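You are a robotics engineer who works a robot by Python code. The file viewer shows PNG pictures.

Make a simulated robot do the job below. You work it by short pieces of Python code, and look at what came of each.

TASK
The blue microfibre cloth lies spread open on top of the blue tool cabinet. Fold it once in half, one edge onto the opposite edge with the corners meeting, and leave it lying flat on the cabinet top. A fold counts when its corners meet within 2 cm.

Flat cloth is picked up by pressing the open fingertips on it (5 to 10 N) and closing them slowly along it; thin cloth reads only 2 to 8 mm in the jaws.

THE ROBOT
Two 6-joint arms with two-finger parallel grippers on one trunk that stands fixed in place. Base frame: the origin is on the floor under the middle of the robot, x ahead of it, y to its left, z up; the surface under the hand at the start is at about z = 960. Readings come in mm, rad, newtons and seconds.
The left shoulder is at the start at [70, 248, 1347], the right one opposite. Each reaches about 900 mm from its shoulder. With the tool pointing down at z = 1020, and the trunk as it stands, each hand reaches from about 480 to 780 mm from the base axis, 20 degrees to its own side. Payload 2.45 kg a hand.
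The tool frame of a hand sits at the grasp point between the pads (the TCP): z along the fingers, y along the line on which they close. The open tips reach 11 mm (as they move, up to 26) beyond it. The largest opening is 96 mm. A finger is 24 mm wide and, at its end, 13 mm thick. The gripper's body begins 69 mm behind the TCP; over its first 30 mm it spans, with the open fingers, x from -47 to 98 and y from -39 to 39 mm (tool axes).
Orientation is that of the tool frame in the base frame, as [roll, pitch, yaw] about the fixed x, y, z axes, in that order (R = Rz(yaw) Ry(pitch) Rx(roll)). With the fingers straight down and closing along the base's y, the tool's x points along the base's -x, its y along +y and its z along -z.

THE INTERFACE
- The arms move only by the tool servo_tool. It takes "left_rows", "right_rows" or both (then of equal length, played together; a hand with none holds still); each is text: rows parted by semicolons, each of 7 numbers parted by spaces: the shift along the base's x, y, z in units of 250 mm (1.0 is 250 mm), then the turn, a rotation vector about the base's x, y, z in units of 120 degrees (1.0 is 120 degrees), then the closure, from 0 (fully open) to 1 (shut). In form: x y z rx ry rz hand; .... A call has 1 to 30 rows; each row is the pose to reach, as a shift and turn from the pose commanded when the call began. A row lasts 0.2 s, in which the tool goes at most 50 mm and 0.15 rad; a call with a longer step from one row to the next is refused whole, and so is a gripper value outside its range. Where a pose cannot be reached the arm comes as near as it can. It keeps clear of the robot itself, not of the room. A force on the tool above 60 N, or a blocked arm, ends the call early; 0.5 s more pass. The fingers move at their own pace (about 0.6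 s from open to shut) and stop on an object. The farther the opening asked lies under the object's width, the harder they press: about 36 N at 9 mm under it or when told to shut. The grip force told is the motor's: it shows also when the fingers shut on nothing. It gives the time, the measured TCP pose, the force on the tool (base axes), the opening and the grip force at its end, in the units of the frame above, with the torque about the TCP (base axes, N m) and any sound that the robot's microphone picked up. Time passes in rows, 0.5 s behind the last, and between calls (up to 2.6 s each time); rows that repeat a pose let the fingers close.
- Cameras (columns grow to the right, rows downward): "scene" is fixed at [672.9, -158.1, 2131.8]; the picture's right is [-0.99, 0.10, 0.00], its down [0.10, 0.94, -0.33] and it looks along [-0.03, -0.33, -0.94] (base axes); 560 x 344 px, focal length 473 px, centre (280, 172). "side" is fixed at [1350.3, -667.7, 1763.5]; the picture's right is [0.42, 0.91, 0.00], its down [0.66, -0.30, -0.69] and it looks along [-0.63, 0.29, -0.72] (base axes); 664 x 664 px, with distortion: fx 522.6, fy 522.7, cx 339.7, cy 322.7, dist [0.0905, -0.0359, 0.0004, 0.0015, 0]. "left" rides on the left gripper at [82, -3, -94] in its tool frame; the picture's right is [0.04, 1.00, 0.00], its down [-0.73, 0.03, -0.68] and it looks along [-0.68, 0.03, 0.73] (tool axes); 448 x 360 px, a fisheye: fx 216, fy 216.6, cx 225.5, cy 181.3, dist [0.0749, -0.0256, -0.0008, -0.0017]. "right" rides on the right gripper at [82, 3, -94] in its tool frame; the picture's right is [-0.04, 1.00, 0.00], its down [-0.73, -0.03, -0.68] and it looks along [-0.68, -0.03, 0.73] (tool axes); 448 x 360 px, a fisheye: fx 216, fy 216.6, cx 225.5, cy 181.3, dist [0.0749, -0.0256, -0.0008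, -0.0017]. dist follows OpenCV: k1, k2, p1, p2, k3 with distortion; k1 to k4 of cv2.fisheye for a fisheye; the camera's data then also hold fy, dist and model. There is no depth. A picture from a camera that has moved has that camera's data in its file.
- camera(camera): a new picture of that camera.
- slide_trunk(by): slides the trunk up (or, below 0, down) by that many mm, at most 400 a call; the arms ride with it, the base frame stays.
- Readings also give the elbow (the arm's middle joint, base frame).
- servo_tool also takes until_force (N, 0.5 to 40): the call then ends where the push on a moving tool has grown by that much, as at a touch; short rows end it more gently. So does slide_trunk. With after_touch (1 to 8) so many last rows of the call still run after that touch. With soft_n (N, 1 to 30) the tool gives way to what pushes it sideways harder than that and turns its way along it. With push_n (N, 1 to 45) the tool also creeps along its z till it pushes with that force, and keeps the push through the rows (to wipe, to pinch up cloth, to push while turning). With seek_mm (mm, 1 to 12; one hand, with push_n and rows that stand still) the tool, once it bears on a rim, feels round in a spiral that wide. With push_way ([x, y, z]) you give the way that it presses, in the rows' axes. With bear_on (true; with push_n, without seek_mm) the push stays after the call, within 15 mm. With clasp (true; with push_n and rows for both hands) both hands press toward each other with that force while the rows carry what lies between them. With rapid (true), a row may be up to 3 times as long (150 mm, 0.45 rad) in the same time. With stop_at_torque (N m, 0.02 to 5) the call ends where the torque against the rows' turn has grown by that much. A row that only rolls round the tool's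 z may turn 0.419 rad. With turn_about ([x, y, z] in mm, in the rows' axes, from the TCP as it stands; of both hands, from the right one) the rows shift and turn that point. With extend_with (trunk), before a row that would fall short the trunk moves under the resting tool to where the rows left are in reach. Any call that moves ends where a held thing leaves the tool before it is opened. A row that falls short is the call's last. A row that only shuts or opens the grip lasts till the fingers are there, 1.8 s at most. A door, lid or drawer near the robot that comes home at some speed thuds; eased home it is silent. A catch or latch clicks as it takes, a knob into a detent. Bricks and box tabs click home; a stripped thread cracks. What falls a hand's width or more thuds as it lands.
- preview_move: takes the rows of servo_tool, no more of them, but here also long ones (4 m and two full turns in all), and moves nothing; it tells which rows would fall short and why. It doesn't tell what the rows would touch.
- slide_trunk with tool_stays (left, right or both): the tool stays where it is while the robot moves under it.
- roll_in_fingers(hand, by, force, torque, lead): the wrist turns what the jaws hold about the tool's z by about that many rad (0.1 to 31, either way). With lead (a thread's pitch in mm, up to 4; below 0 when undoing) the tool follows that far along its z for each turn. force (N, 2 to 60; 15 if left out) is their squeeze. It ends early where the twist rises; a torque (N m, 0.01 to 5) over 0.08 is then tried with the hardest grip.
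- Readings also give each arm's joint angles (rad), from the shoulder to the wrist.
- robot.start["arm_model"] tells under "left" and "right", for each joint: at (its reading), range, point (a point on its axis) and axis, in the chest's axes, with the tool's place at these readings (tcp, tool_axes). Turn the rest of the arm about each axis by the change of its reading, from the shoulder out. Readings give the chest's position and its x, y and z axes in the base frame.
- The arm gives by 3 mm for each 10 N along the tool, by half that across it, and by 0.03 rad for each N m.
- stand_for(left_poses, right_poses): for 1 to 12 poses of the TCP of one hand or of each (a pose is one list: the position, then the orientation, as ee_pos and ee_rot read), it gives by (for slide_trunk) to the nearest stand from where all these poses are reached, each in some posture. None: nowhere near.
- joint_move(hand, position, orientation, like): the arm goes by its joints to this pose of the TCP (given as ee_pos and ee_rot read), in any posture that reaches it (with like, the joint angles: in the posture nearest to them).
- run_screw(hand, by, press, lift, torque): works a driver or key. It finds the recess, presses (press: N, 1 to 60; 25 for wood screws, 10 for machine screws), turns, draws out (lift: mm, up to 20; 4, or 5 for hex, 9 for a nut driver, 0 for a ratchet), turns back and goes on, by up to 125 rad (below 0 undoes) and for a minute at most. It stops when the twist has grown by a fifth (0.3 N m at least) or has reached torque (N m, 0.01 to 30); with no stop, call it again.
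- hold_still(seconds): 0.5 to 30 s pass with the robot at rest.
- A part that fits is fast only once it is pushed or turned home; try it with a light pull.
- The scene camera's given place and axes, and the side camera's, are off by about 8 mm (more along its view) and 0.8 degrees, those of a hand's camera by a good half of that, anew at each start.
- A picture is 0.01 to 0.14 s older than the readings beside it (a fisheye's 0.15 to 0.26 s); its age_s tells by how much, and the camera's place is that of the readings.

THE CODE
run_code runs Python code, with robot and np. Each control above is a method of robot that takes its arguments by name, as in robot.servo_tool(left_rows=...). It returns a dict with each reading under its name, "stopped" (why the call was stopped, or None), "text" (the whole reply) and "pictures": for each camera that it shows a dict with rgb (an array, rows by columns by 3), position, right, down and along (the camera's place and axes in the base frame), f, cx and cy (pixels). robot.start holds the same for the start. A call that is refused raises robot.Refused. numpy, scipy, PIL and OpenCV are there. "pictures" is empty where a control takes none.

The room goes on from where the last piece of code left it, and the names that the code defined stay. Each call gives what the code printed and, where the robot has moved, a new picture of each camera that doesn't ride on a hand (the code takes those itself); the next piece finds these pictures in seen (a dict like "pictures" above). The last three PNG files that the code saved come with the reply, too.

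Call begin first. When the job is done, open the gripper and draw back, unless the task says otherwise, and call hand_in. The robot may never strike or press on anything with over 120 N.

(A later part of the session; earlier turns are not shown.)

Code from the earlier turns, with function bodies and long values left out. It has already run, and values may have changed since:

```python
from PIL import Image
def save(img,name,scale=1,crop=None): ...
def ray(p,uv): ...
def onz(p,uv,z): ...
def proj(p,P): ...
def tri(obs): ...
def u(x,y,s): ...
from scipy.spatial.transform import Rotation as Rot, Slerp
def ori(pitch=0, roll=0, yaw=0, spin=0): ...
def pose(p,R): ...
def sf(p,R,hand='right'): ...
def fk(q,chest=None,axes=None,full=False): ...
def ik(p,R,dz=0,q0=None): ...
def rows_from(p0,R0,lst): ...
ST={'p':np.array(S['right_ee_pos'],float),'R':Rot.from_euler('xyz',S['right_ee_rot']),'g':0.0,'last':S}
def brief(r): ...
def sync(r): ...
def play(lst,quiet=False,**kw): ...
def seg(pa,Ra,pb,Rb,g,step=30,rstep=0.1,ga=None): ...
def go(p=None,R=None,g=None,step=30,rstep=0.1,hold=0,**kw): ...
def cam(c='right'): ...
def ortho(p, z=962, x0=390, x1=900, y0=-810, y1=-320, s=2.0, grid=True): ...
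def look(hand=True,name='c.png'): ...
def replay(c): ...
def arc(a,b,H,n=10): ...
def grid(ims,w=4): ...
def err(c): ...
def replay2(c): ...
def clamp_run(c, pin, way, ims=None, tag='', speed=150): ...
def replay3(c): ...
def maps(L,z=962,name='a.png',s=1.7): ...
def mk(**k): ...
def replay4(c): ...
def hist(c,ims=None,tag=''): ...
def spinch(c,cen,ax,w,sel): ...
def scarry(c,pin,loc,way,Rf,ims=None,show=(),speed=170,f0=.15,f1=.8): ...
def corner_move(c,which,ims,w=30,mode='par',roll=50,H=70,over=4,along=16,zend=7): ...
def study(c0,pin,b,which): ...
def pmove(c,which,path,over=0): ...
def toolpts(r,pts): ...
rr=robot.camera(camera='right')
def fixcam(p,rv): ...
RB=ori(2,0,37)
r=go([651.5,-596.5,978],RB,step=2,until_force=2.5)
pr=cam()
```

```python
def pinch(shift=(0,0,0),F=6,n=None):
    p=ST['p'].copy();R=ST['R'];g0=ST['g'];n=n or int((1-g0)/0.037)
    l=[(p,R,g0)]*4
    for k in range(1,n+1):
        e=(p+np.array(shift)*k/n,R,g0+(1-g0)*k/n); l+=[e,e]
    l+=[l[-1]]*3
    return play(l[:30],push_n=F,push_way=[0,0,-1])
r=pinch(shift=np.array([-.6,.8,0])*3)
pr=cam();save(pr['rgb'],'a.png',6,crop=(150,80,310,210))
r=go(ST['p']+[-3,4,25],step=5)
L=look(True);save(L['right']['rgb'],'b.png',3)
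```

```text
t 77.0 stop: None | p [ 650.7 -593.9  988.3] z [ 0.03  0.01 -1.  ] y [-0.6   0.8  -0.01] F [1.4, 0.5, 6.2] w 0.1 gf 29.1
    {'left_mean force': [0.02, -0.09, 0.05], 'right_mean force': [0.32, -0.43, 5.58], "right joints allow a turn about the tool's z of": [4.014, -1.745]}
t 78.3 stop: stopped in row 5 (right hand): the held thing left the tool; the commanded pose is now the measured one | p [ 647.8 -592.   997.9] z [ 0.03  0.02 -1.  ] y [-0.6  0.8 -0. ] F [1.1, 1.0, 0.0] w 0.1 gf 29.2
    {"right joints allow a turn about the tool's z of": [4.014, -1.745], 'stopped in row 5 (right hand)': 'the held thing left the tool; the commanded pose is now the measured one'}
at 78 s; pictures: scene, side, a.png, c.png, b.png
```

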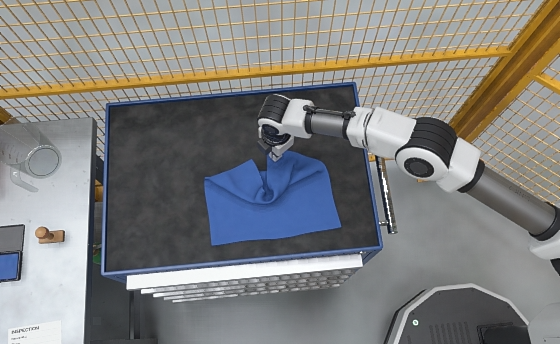

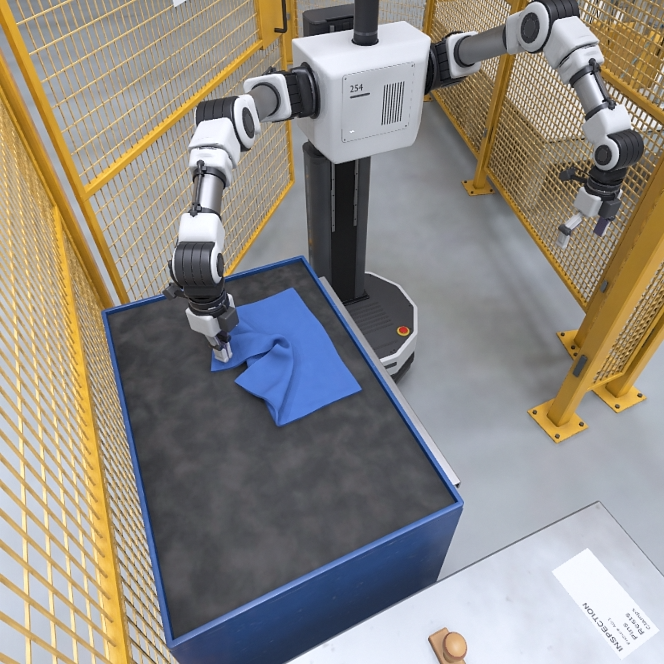

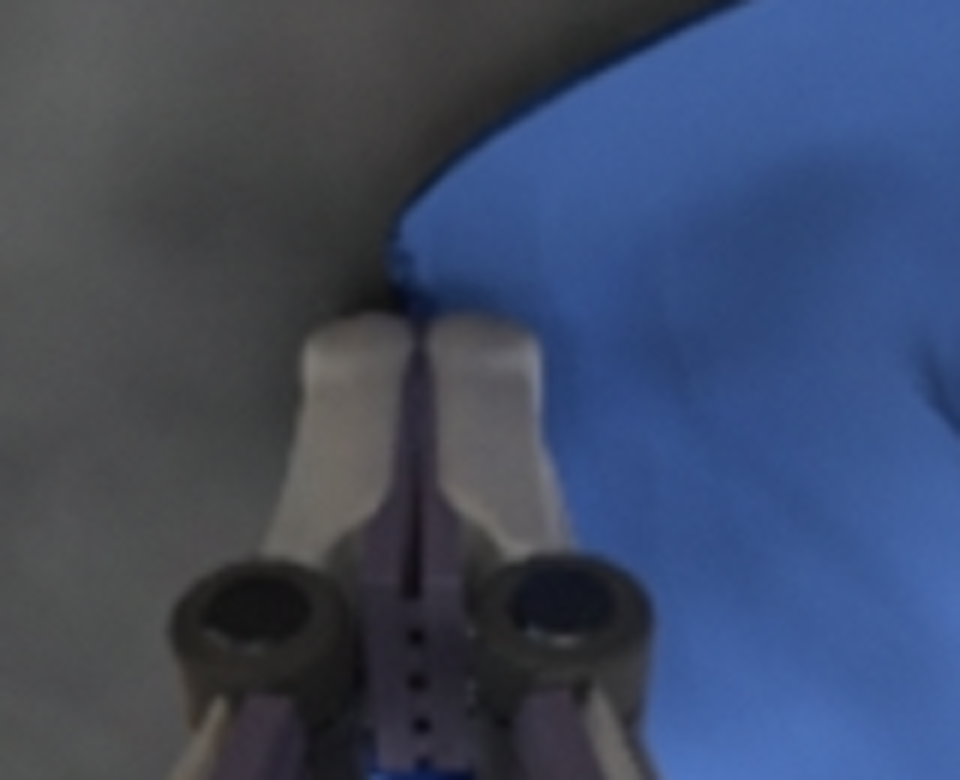

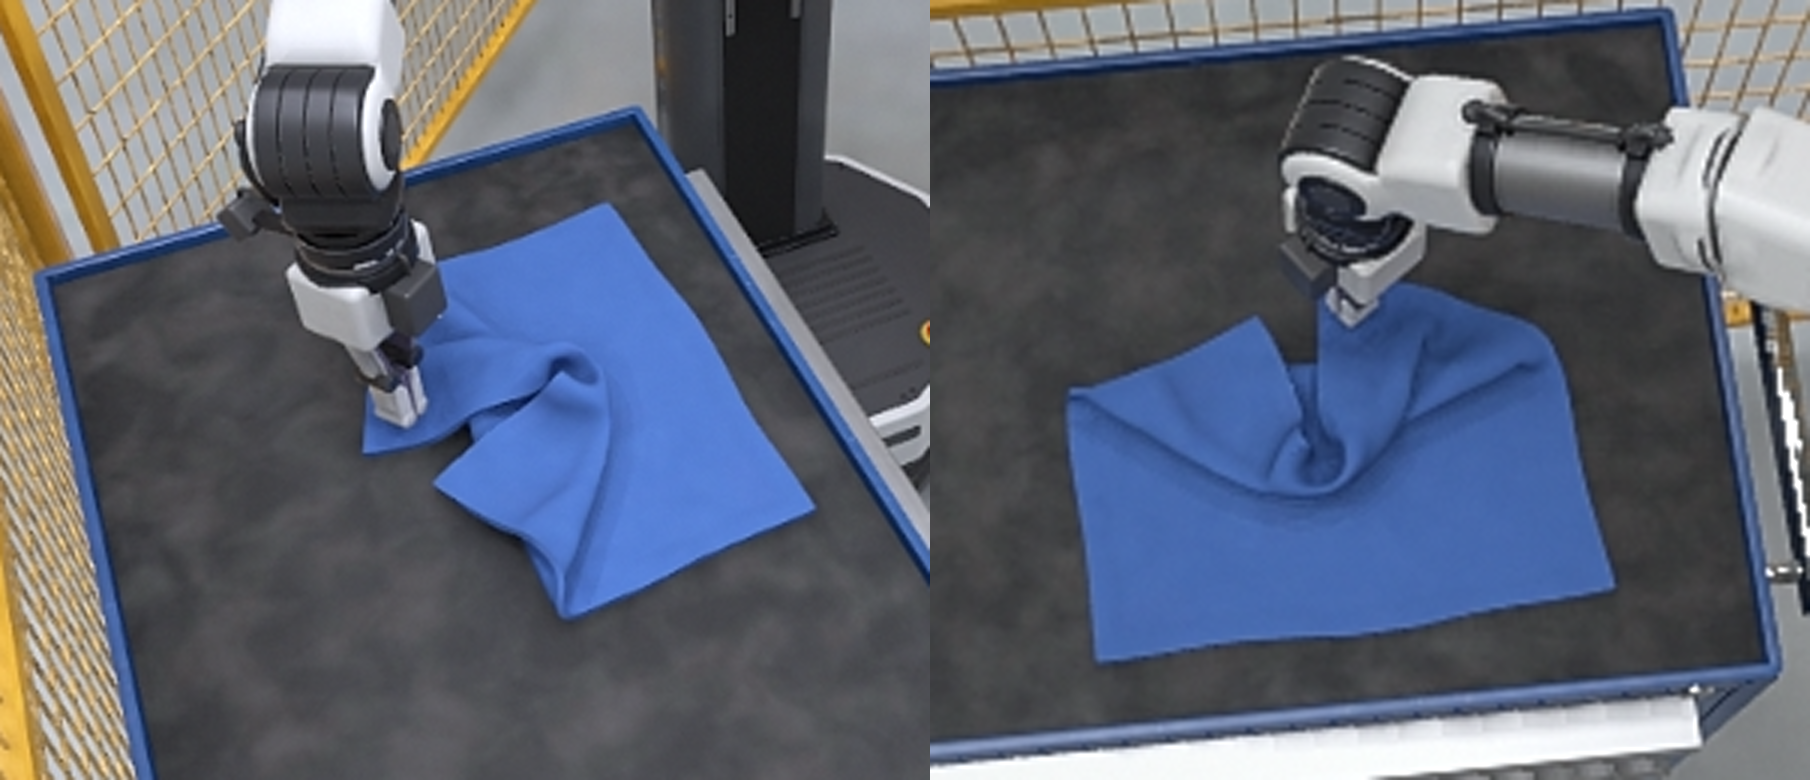

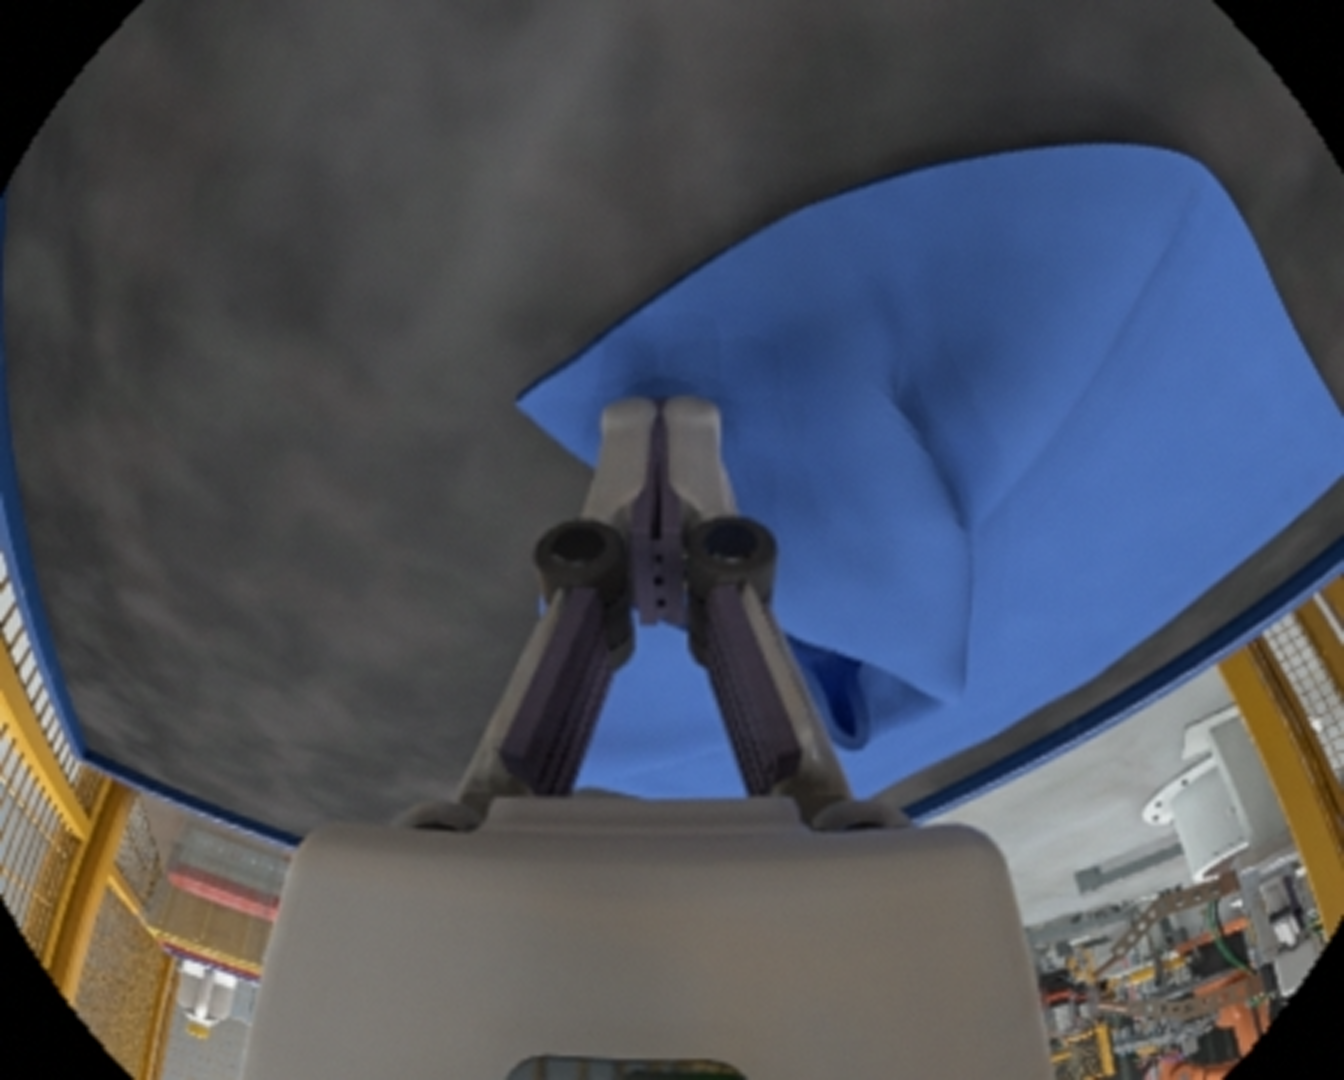

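```python
RB=ori(22,0,37)
r=go([647,-597,1030],ST['R'],step=10,quiet=True)
r=go([646,-598,1018],RB,g=0.54,step=10,hold=3)
FIX=np.array([-0.007,0.0135,0])
pr=fixcam(cam(),FIX);print((proj(pr,toolpts(ST['last'],[[12,-22,25],[12,22,25]]))+.5)*3-.5)
save(pr['rgb'],'b.png',3)
Image.fromarray(np.hstack([ortho(pr,963,x0=580,x1=740,y0=-680,y1=-520,s=5),ortho(cam('side'),963,x0=580,x1=740,y0=-680,y1=-520,s=5)])).save('a.png')
```

```text
t 81.6 stop: None | p [ 644.5 -597.5 1018.5] z [ 0.3   0.22 -0.93] y [-0.6  0.8 -0. ] F [-0.5, -0.7, 0.4] w 44.0 gf 0.0
    {'left_mean force': [0.14, -0.11, -0.02], 'right_mean force': [0.21, -0.02, -0.17], "right joints allow a turn about the tool's z of": [4.189, -1.571]}
[[561.37 403.5 ]
 [768.48 396.48]]
at 82 s; pictures: scene, side, b.png, a.png
```

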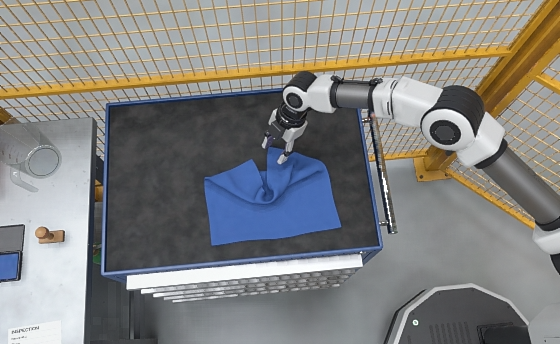

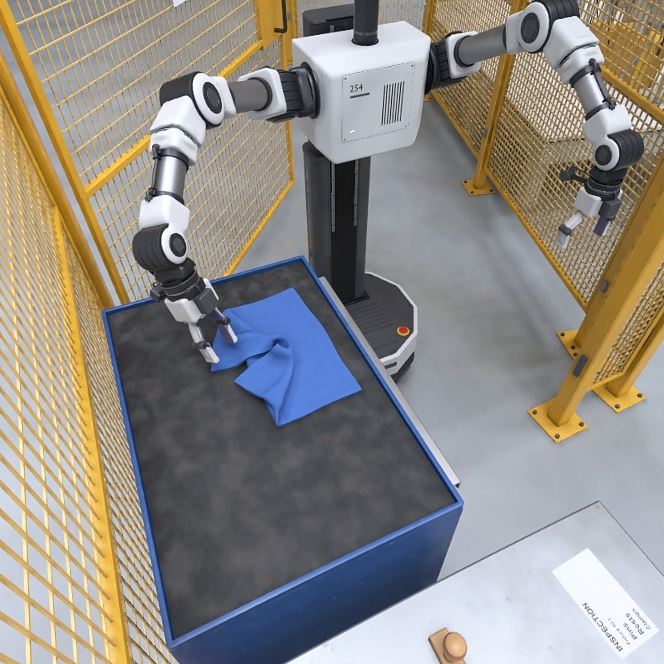

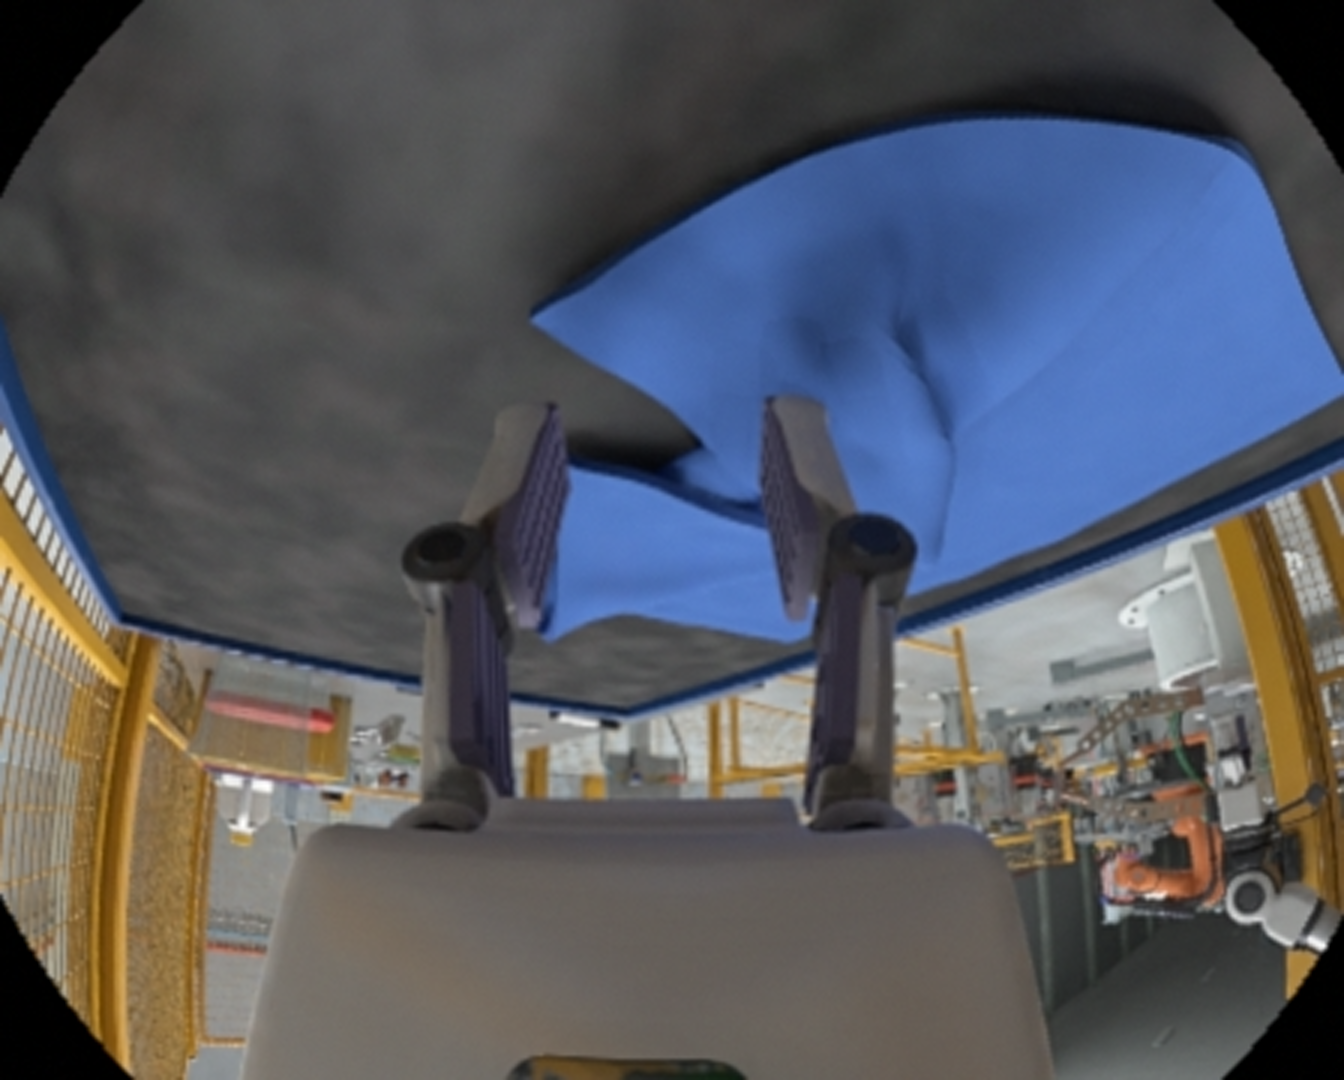

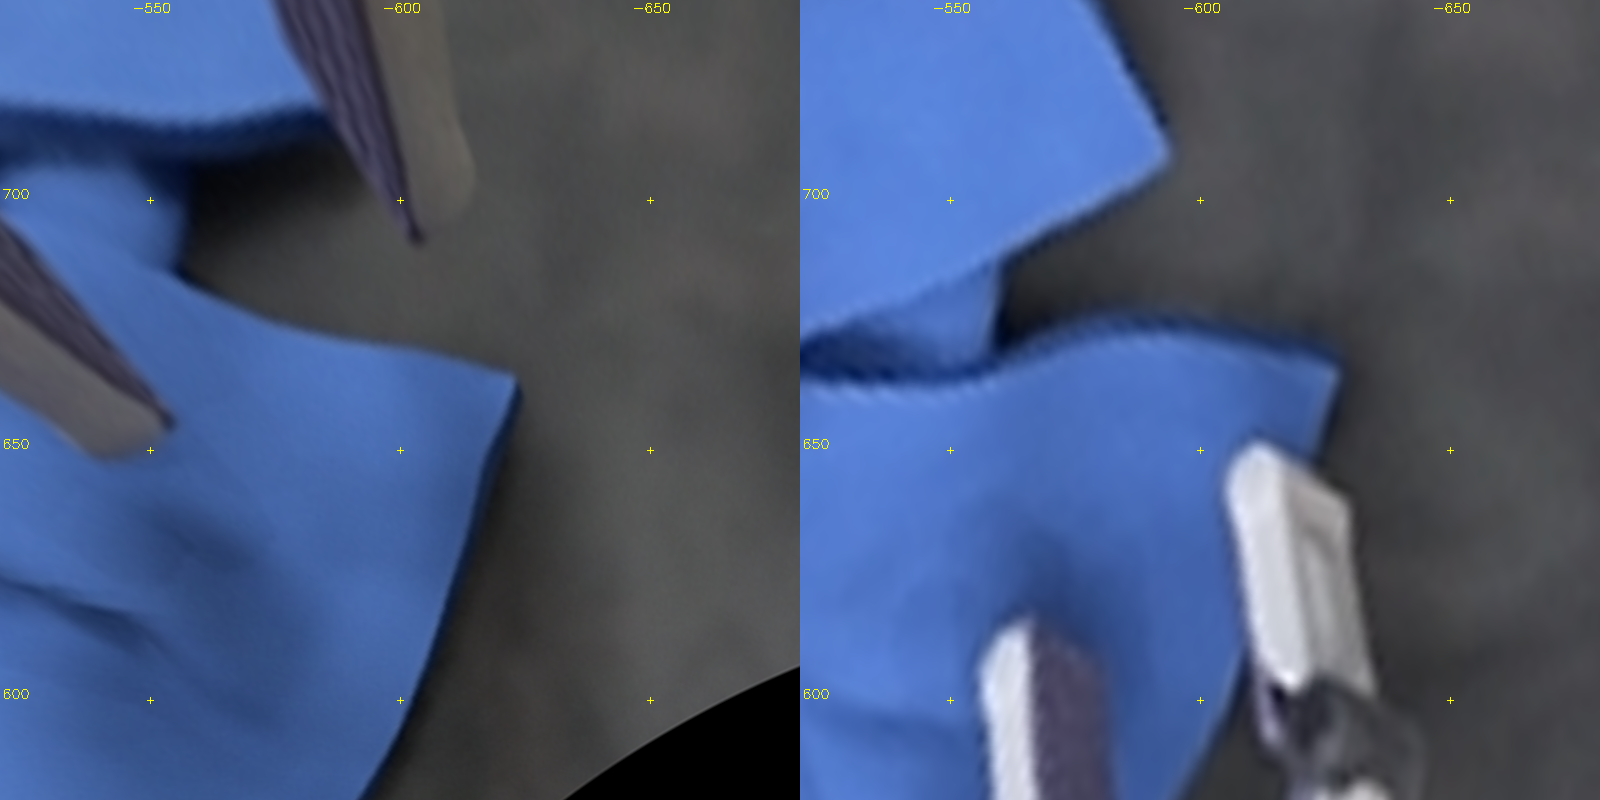

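```python
r=go([645,-598,1002],step=8,quiet=True)
r=go([645,-598,978],step=2,until_force=2.5)
pr=cam();save(pr['rgb'],'a.png',6,crop=(150,80,310,210))
r=pinch(shift=np.array([-.6,.8,0])*15,F=7)
pr=cam();save(pr['rgb'],'b.png',6,crop=(150,80,310,210))
save(cam('side')['rgb'],'c.png',6,crop=(170,290,320,420))
```

```text
t 84.8 stop: stopped in row 8 (right hand): the force on the tool changed by as much as was asked; the commanded pose now lies on the row's line, as far along as the tool got | p [ 644.2 -595.6  990.4] z [ 0.3   0.22 -0.93] y [-0.6  0.8 -0. ] F [-0.5, -0.4, 0.9] w 44.0 gf 0.0
    {"right joints allow a turn about the tool's z of": [4.363, -1.571], 'stopped in row 8 (right hand)': "the force on the tool changed by as much as was asked; the commanded pose now lies on the row's line, as far along as the tool got"}
t 90.9 stop: None | p [ 636.3 -584.3  991.2] z [ 0.3   0.23 -0.93] y [-0.6  0.8 -0. ] F [0.0, -2.2, 8.5] w 2.9 gf 36.0
    {'left_mean force': [0.08, 0.07, -0.09], 'right_mean force': [0.85, -1.09, 6.9], "right joints allow a turn about the tool's z of": [4.189, -1.571]}
at 91 s; pictures: scene, side, a.png, b.png, c.png
```

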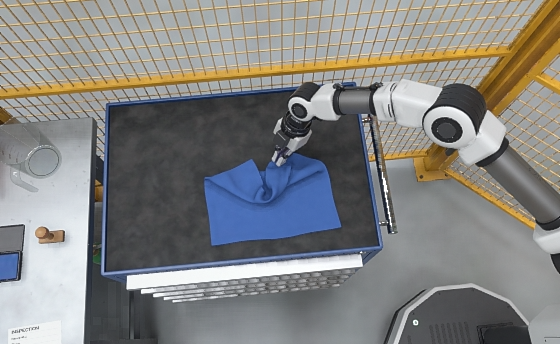

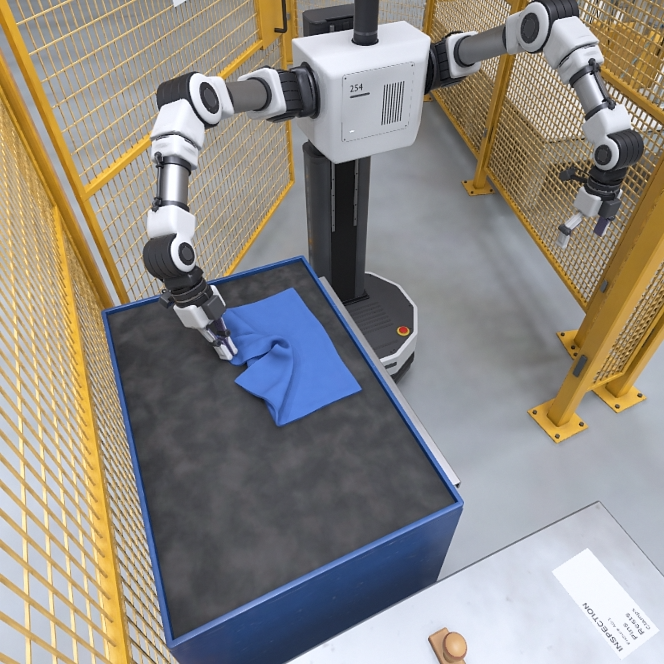

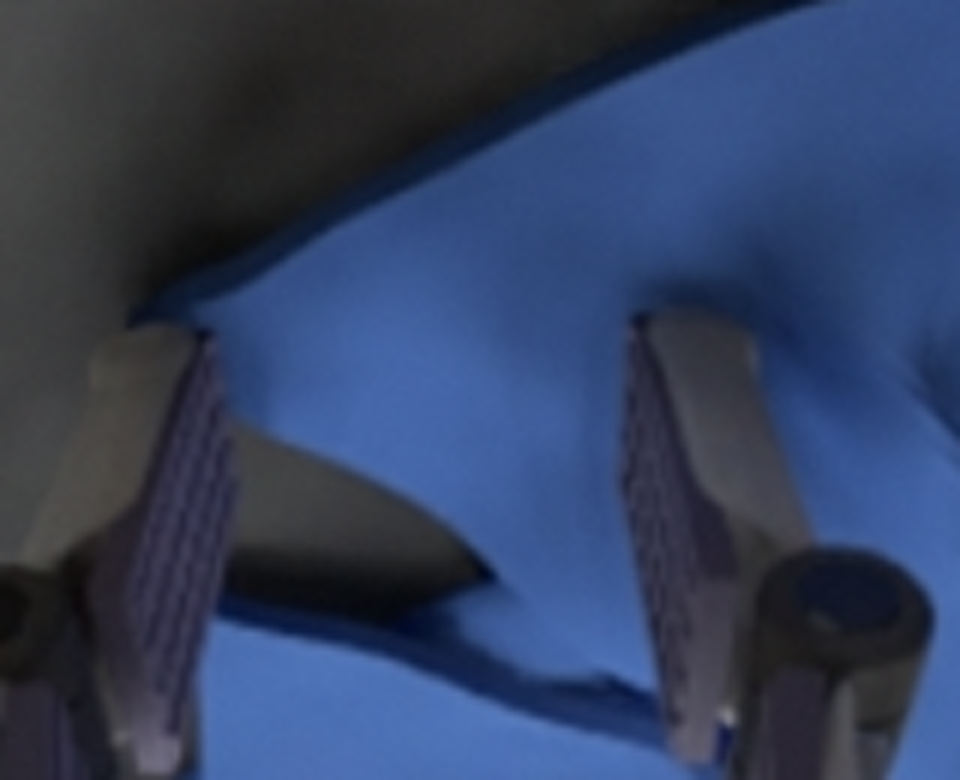

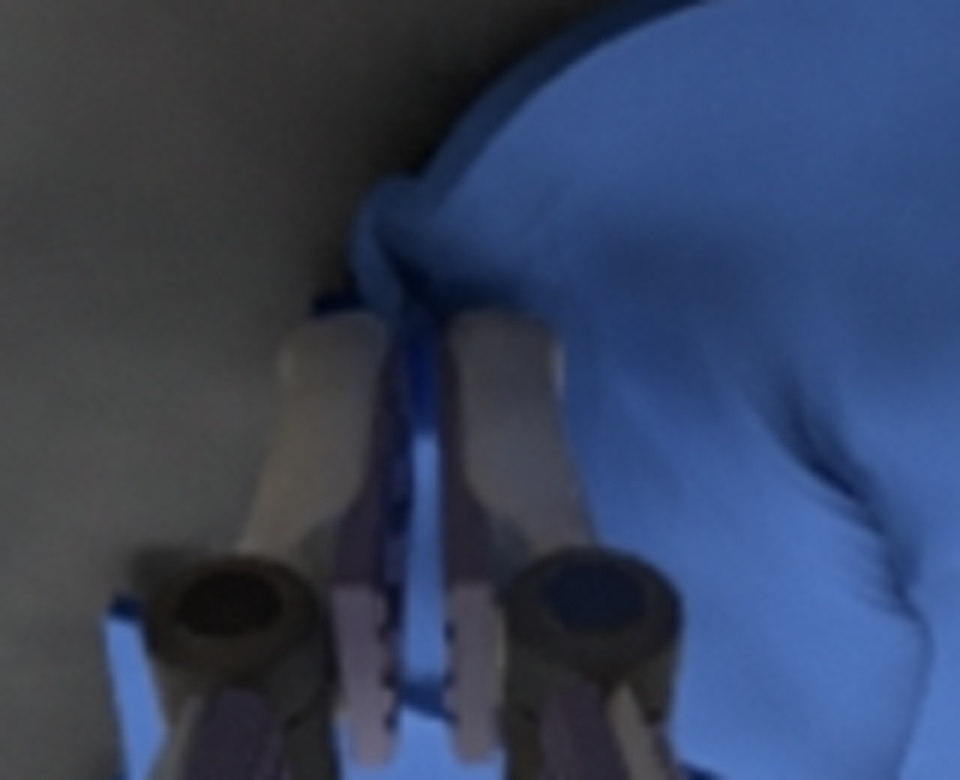

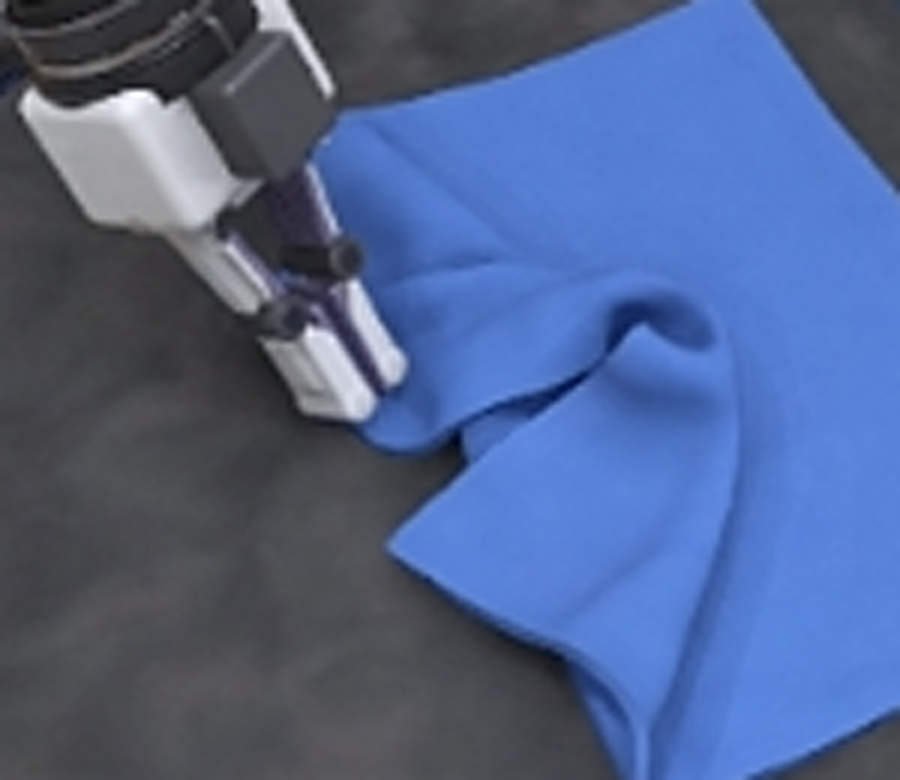

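```python
r=go([632,-578,1015],RB,step=4)
L=look(True,'d.png');save(L['right']['rgb'],'a.png',6,crop=(150,60,310,210))
if not r['stopped']:
    r=go([615,-552,1042],RB,step=5)
    L=look(True)
```

```text
t 92.9 stop: None | p [ 630.2 -577.7 1011.9] z [ 0.3   0.23 -0.93] y [-0.6  0.8  0. ] F [0.4, 0.8, 0.2] w 2.9 gf 35.9
    {"right joints allow a turn about the tool's z of": [4.189, -1.745]}
t 98.1 stop: None | p [ 614.  -551.9 1036.9] z [ 0.3   0.23 -0.93] y [-0.6  0.8 -0. ] F [0.2, 0.2, 0.1] w 2.9 gf 35.9
    {"right joints allow a turn about the tool's z of": [4.014, -1.745]}
at 98 s; pictures: scene, side, a.png, c.png, b.png
```

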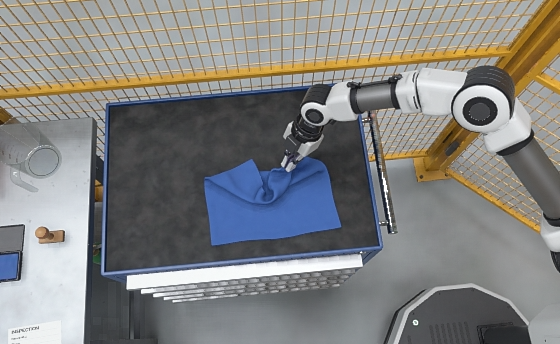

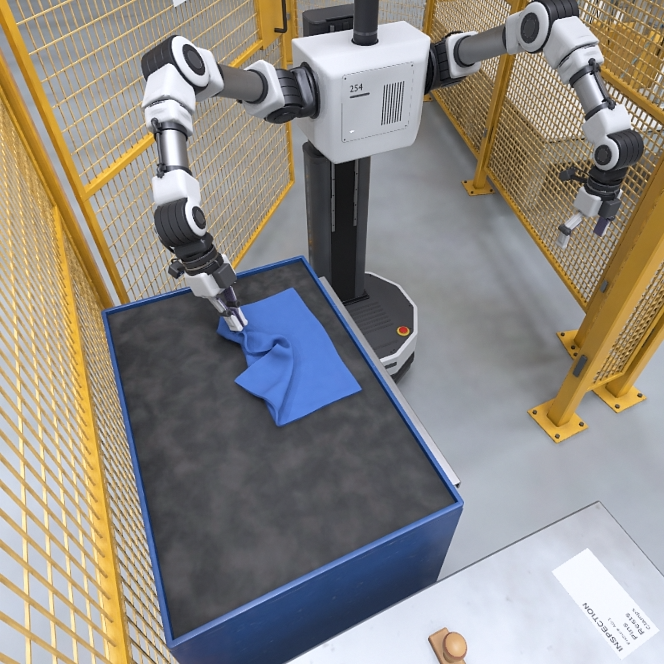

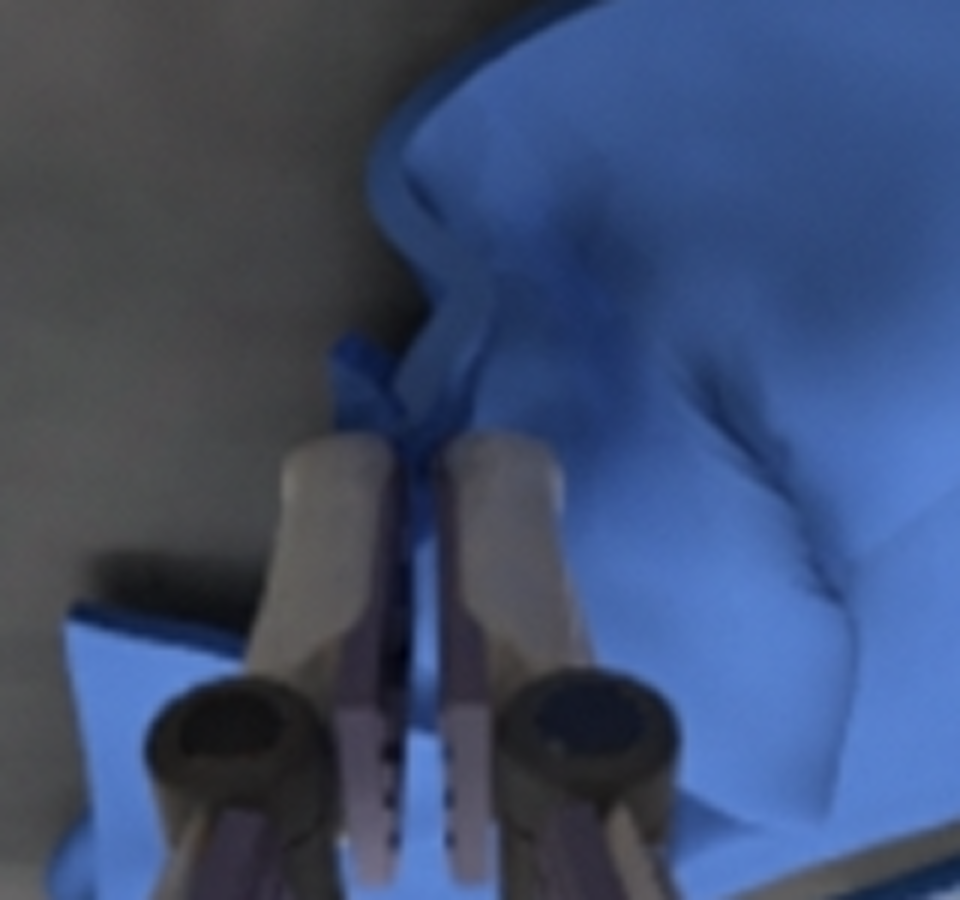

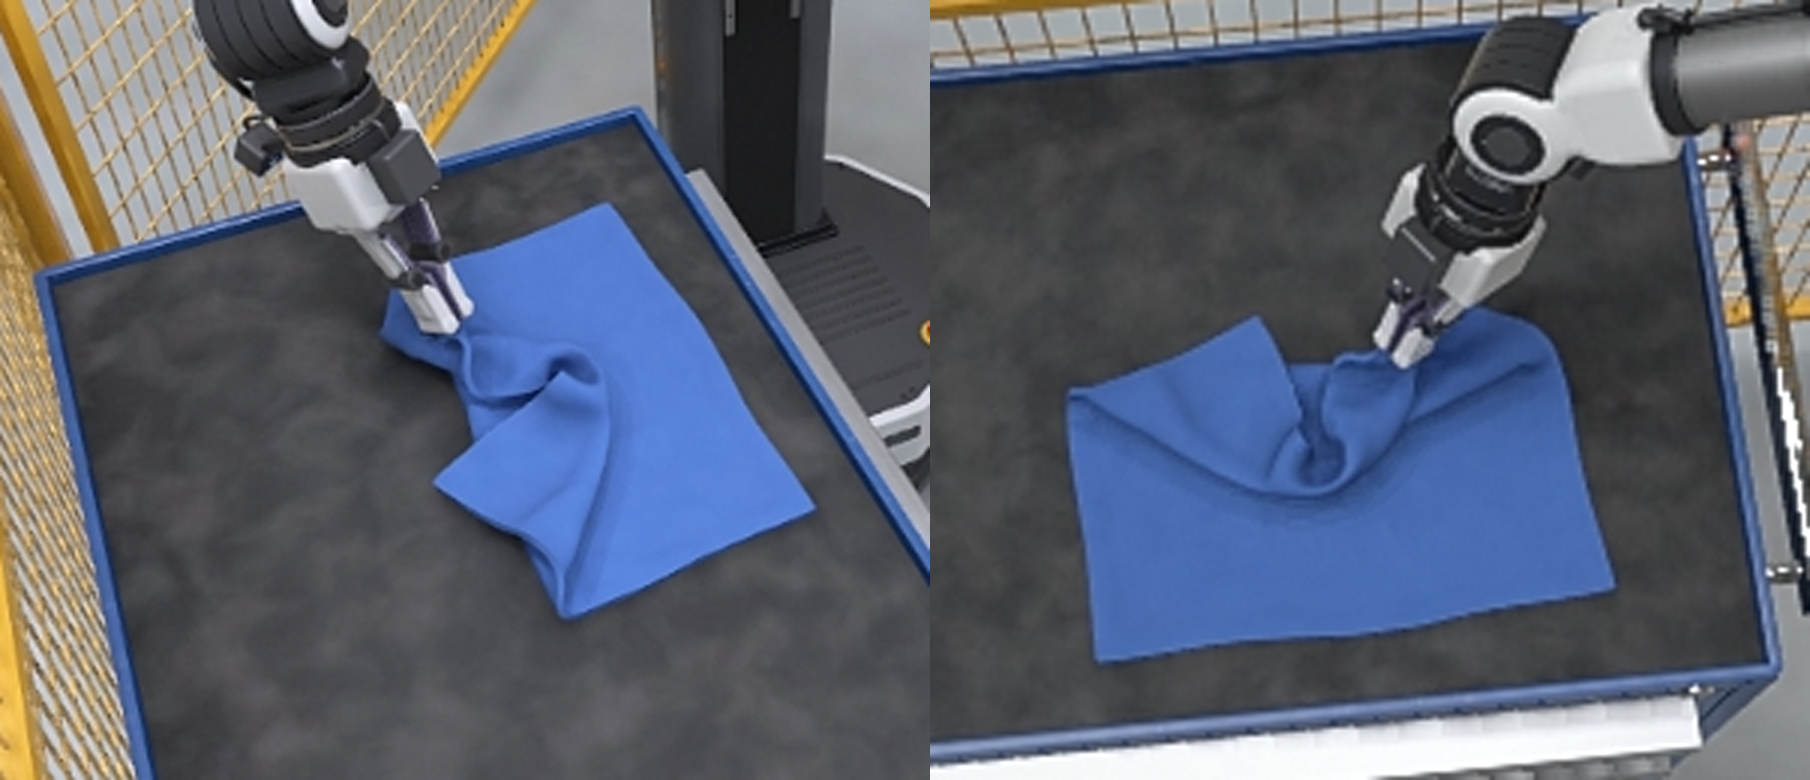

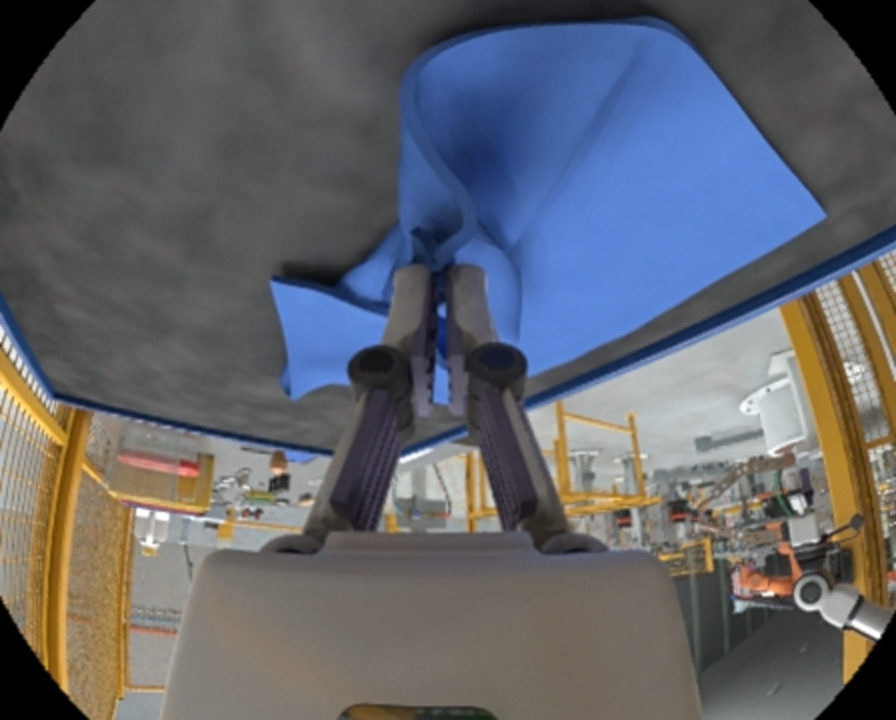

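```python
GT=np.array([6,0,25.])
def tcp(G,R): return np.array([G[0],G[1],G[2]+961.])-R.apply(GT)
def gpos(): 
    r=ST['last'];return toolpts(r,GT)-[0,0,961]
def gpath(lst,g=None,step=5,hold=0,**kw):
    g=ST['g'] if g is None else g
    l=[];p,R=ST['p'],ST['R']
    for G,Rn in lst:
        q=tcp(G,Rn);l+=seg(p,R,q,Rn,g,step,0.06);p,R=q,Rn
    l+=[l[-1]]*hold
    r=play(l,**kw);print('G',gpos(),r['right_joint angles']);return r
print(gpos())
r=gpath([([603,-525,68],ori(22,-8,39)),([585,-495,72],ori(22,-16,41))])
L=look(False,'a.png')
r=gpath([([568,-468,58],ori(22,-24,43))])
L=look(True)
```

```text
[ 617.08 -549.62   50.48]
t 101.5 stop: None | p [ 576.6 -491.5 1054.6] z [ 0.45  0.05 -0.89] y [-0.63  0.73 -0.27] F [0.4, 0.7, -0.2] w 2.9 gf 35.6
    {"right joints allow a turn about the tool's z of": [3.491, -2.443]}
G [ 583.95 -494.33   69.12] [2.656, 0.831, 0.0, 1.778, -1.007, -0.485, -0.518]
t 104.8 stop: None | p [ 557.5 -462.5 1039.4] z [ 0.53 -0.02 -0.85] y [-0.62  0.67 -0.4 ] F [-0.8, -0.4, 0.4] w 2.5 gf 36.0
    {"right joints allow a turn about the tool's z of": [2.967, -2.967]}
G [ 567.23 -467.5    55.14] [2.691, 0.857, 0.0, 1.997, -1.689, -0.435, 0.084]
at 106 s; pictures: scene, side, a.png, c.png, b.png
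```

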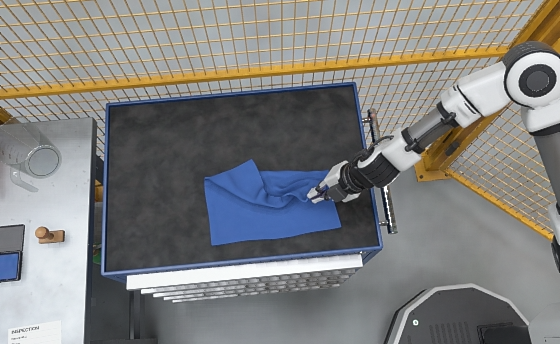

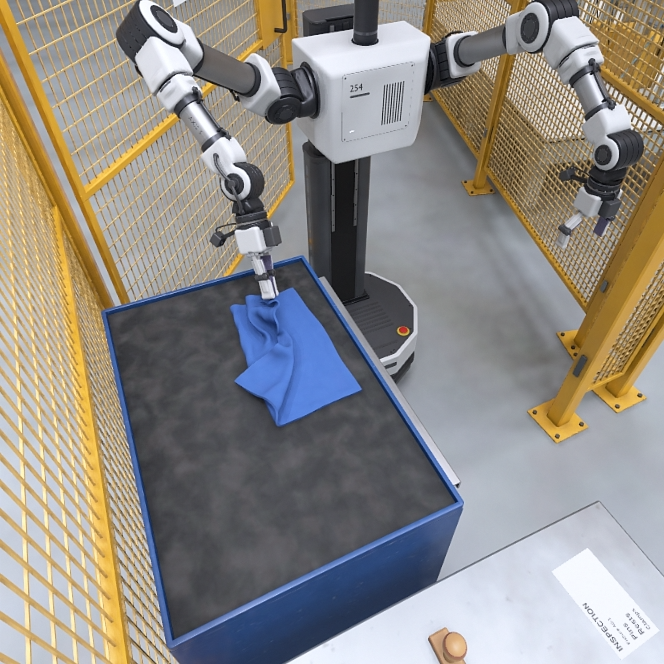

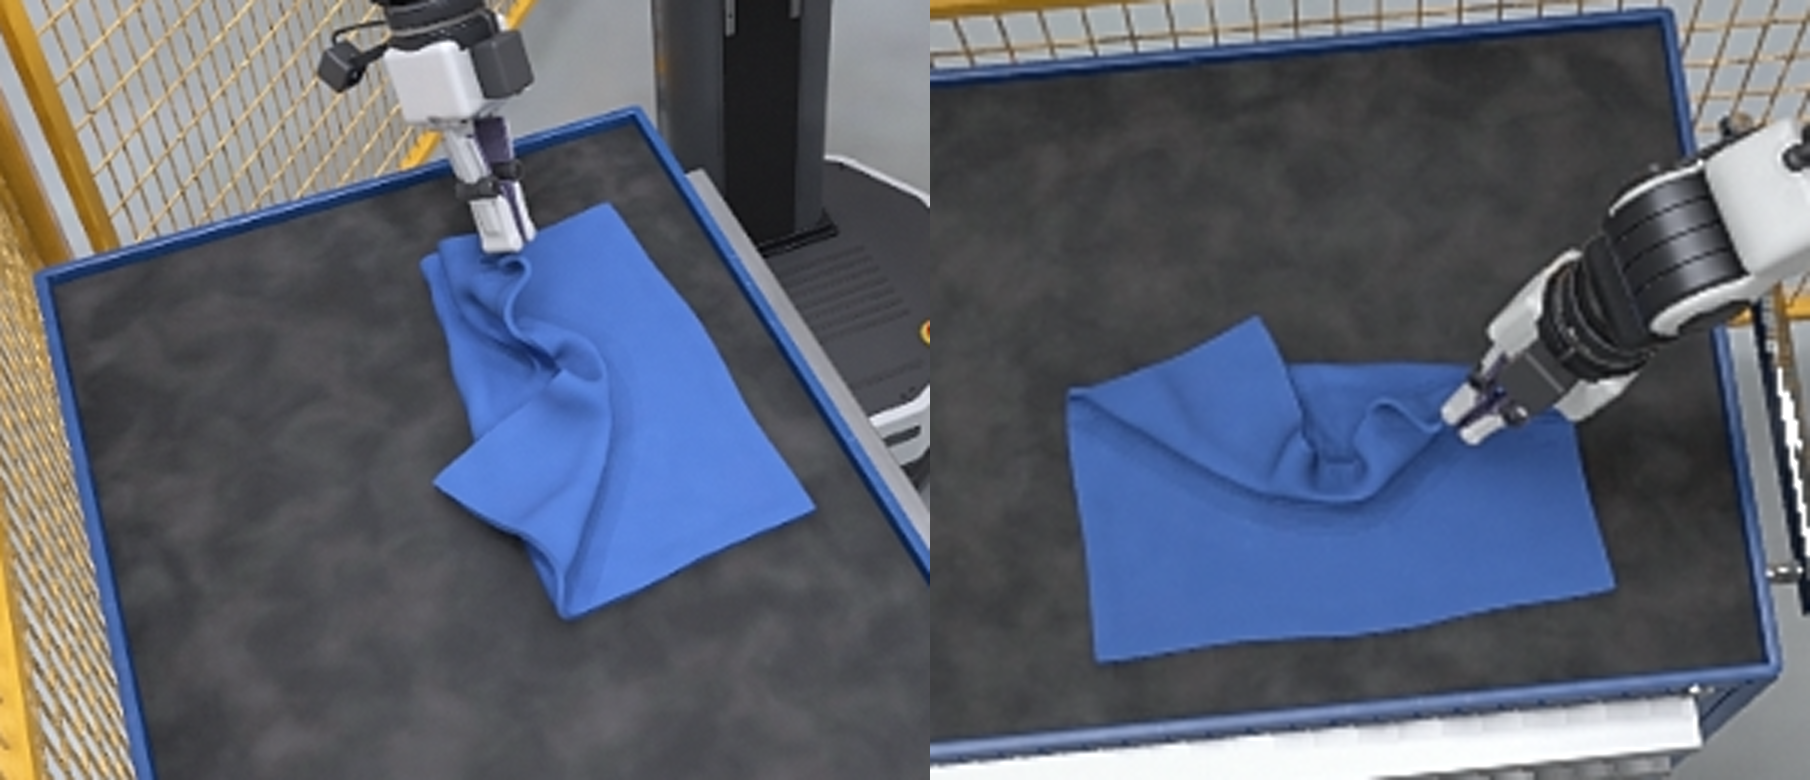

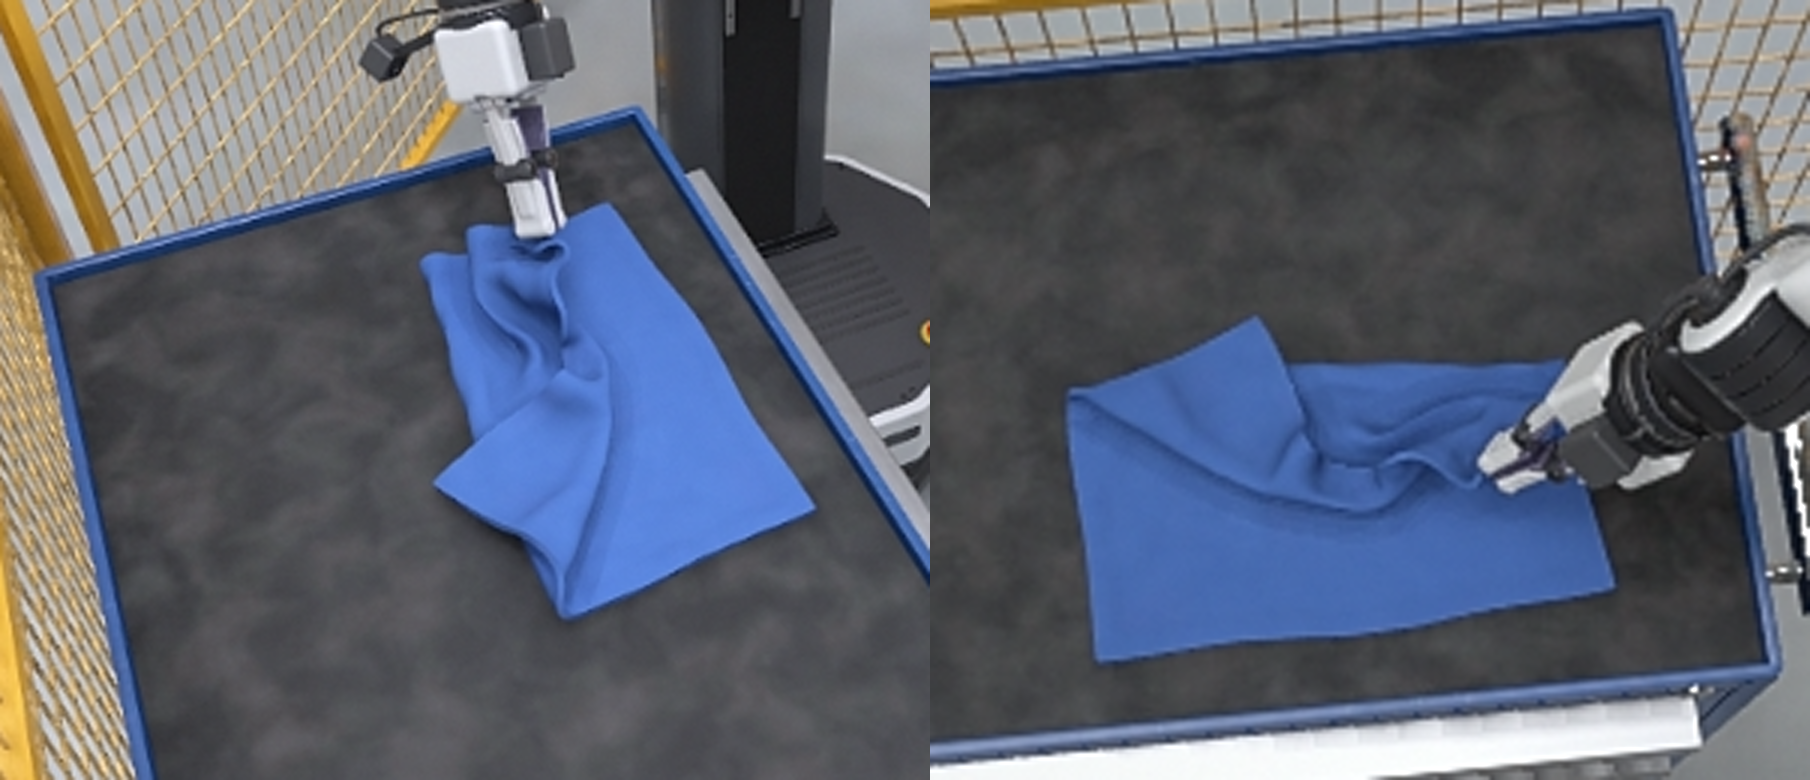

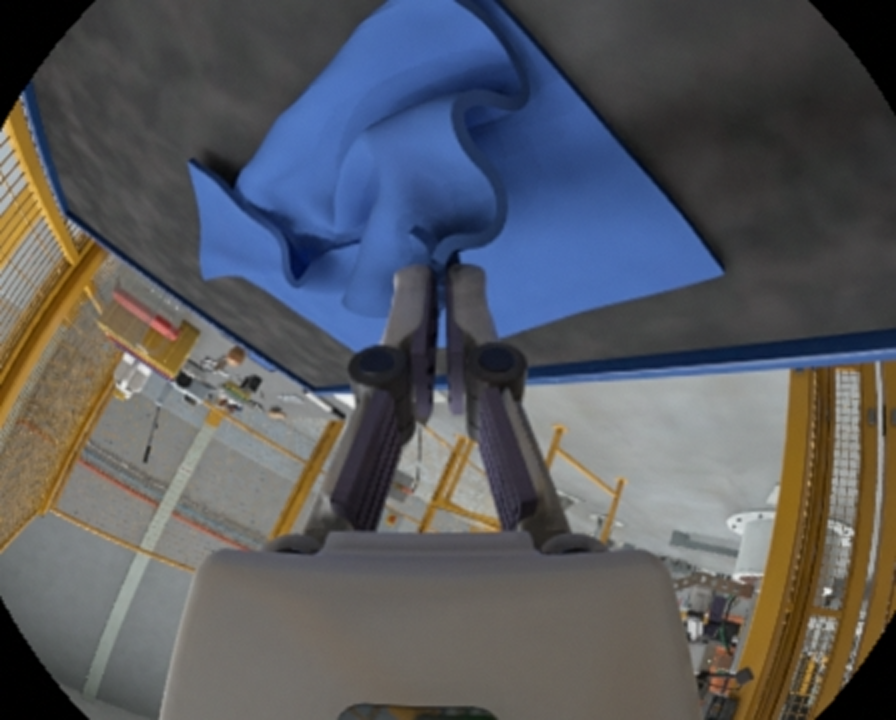

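```python
RBf=ori(20,-26,45)
r=gpath([([550,-443,52],RBf)])
L=look(False,'a.png')
r=gpath([([538,-428,36],RBf)])
L=look(True);save(L['right']['rgb'],'b.png',3,crop=(0,0,448,240))
```

```text
t 110.7 stop: None | p [ 538.3 -438.3 1031.7] z [ 0.53 -0.05 -0.84] y [-0.64  0.63 -0.44] F [0.8, -0.7, 0.3] w 2.5 gf 35.0
    {"right joints allow a turn about the tool's z of": [2.618, -3.316]}
G [ 548.27 -444.2    47.75] [2.69, 0.824, 0.0, 2.11, -1.943, -0.468, 0.342]
t 113.3 stop: None | p [ 525.6 -422.9 1015.9] z [ 0.53 -0.05 -0.85] y [-0.64  0.64 -0.44] F [-0.2, -1.2, 0.4] w 1.7 gf 35.3
    {"right joints allow a turn about the tool's z of": [2.443, -3.491]}
G [ 535.55 -428.79   31.94] [2.658, 0.813, 0.0, 2.176, -2.124, -0.483, 0.541]
at 114 s; pictures: scene, side, a.png, c.png, b.png
```

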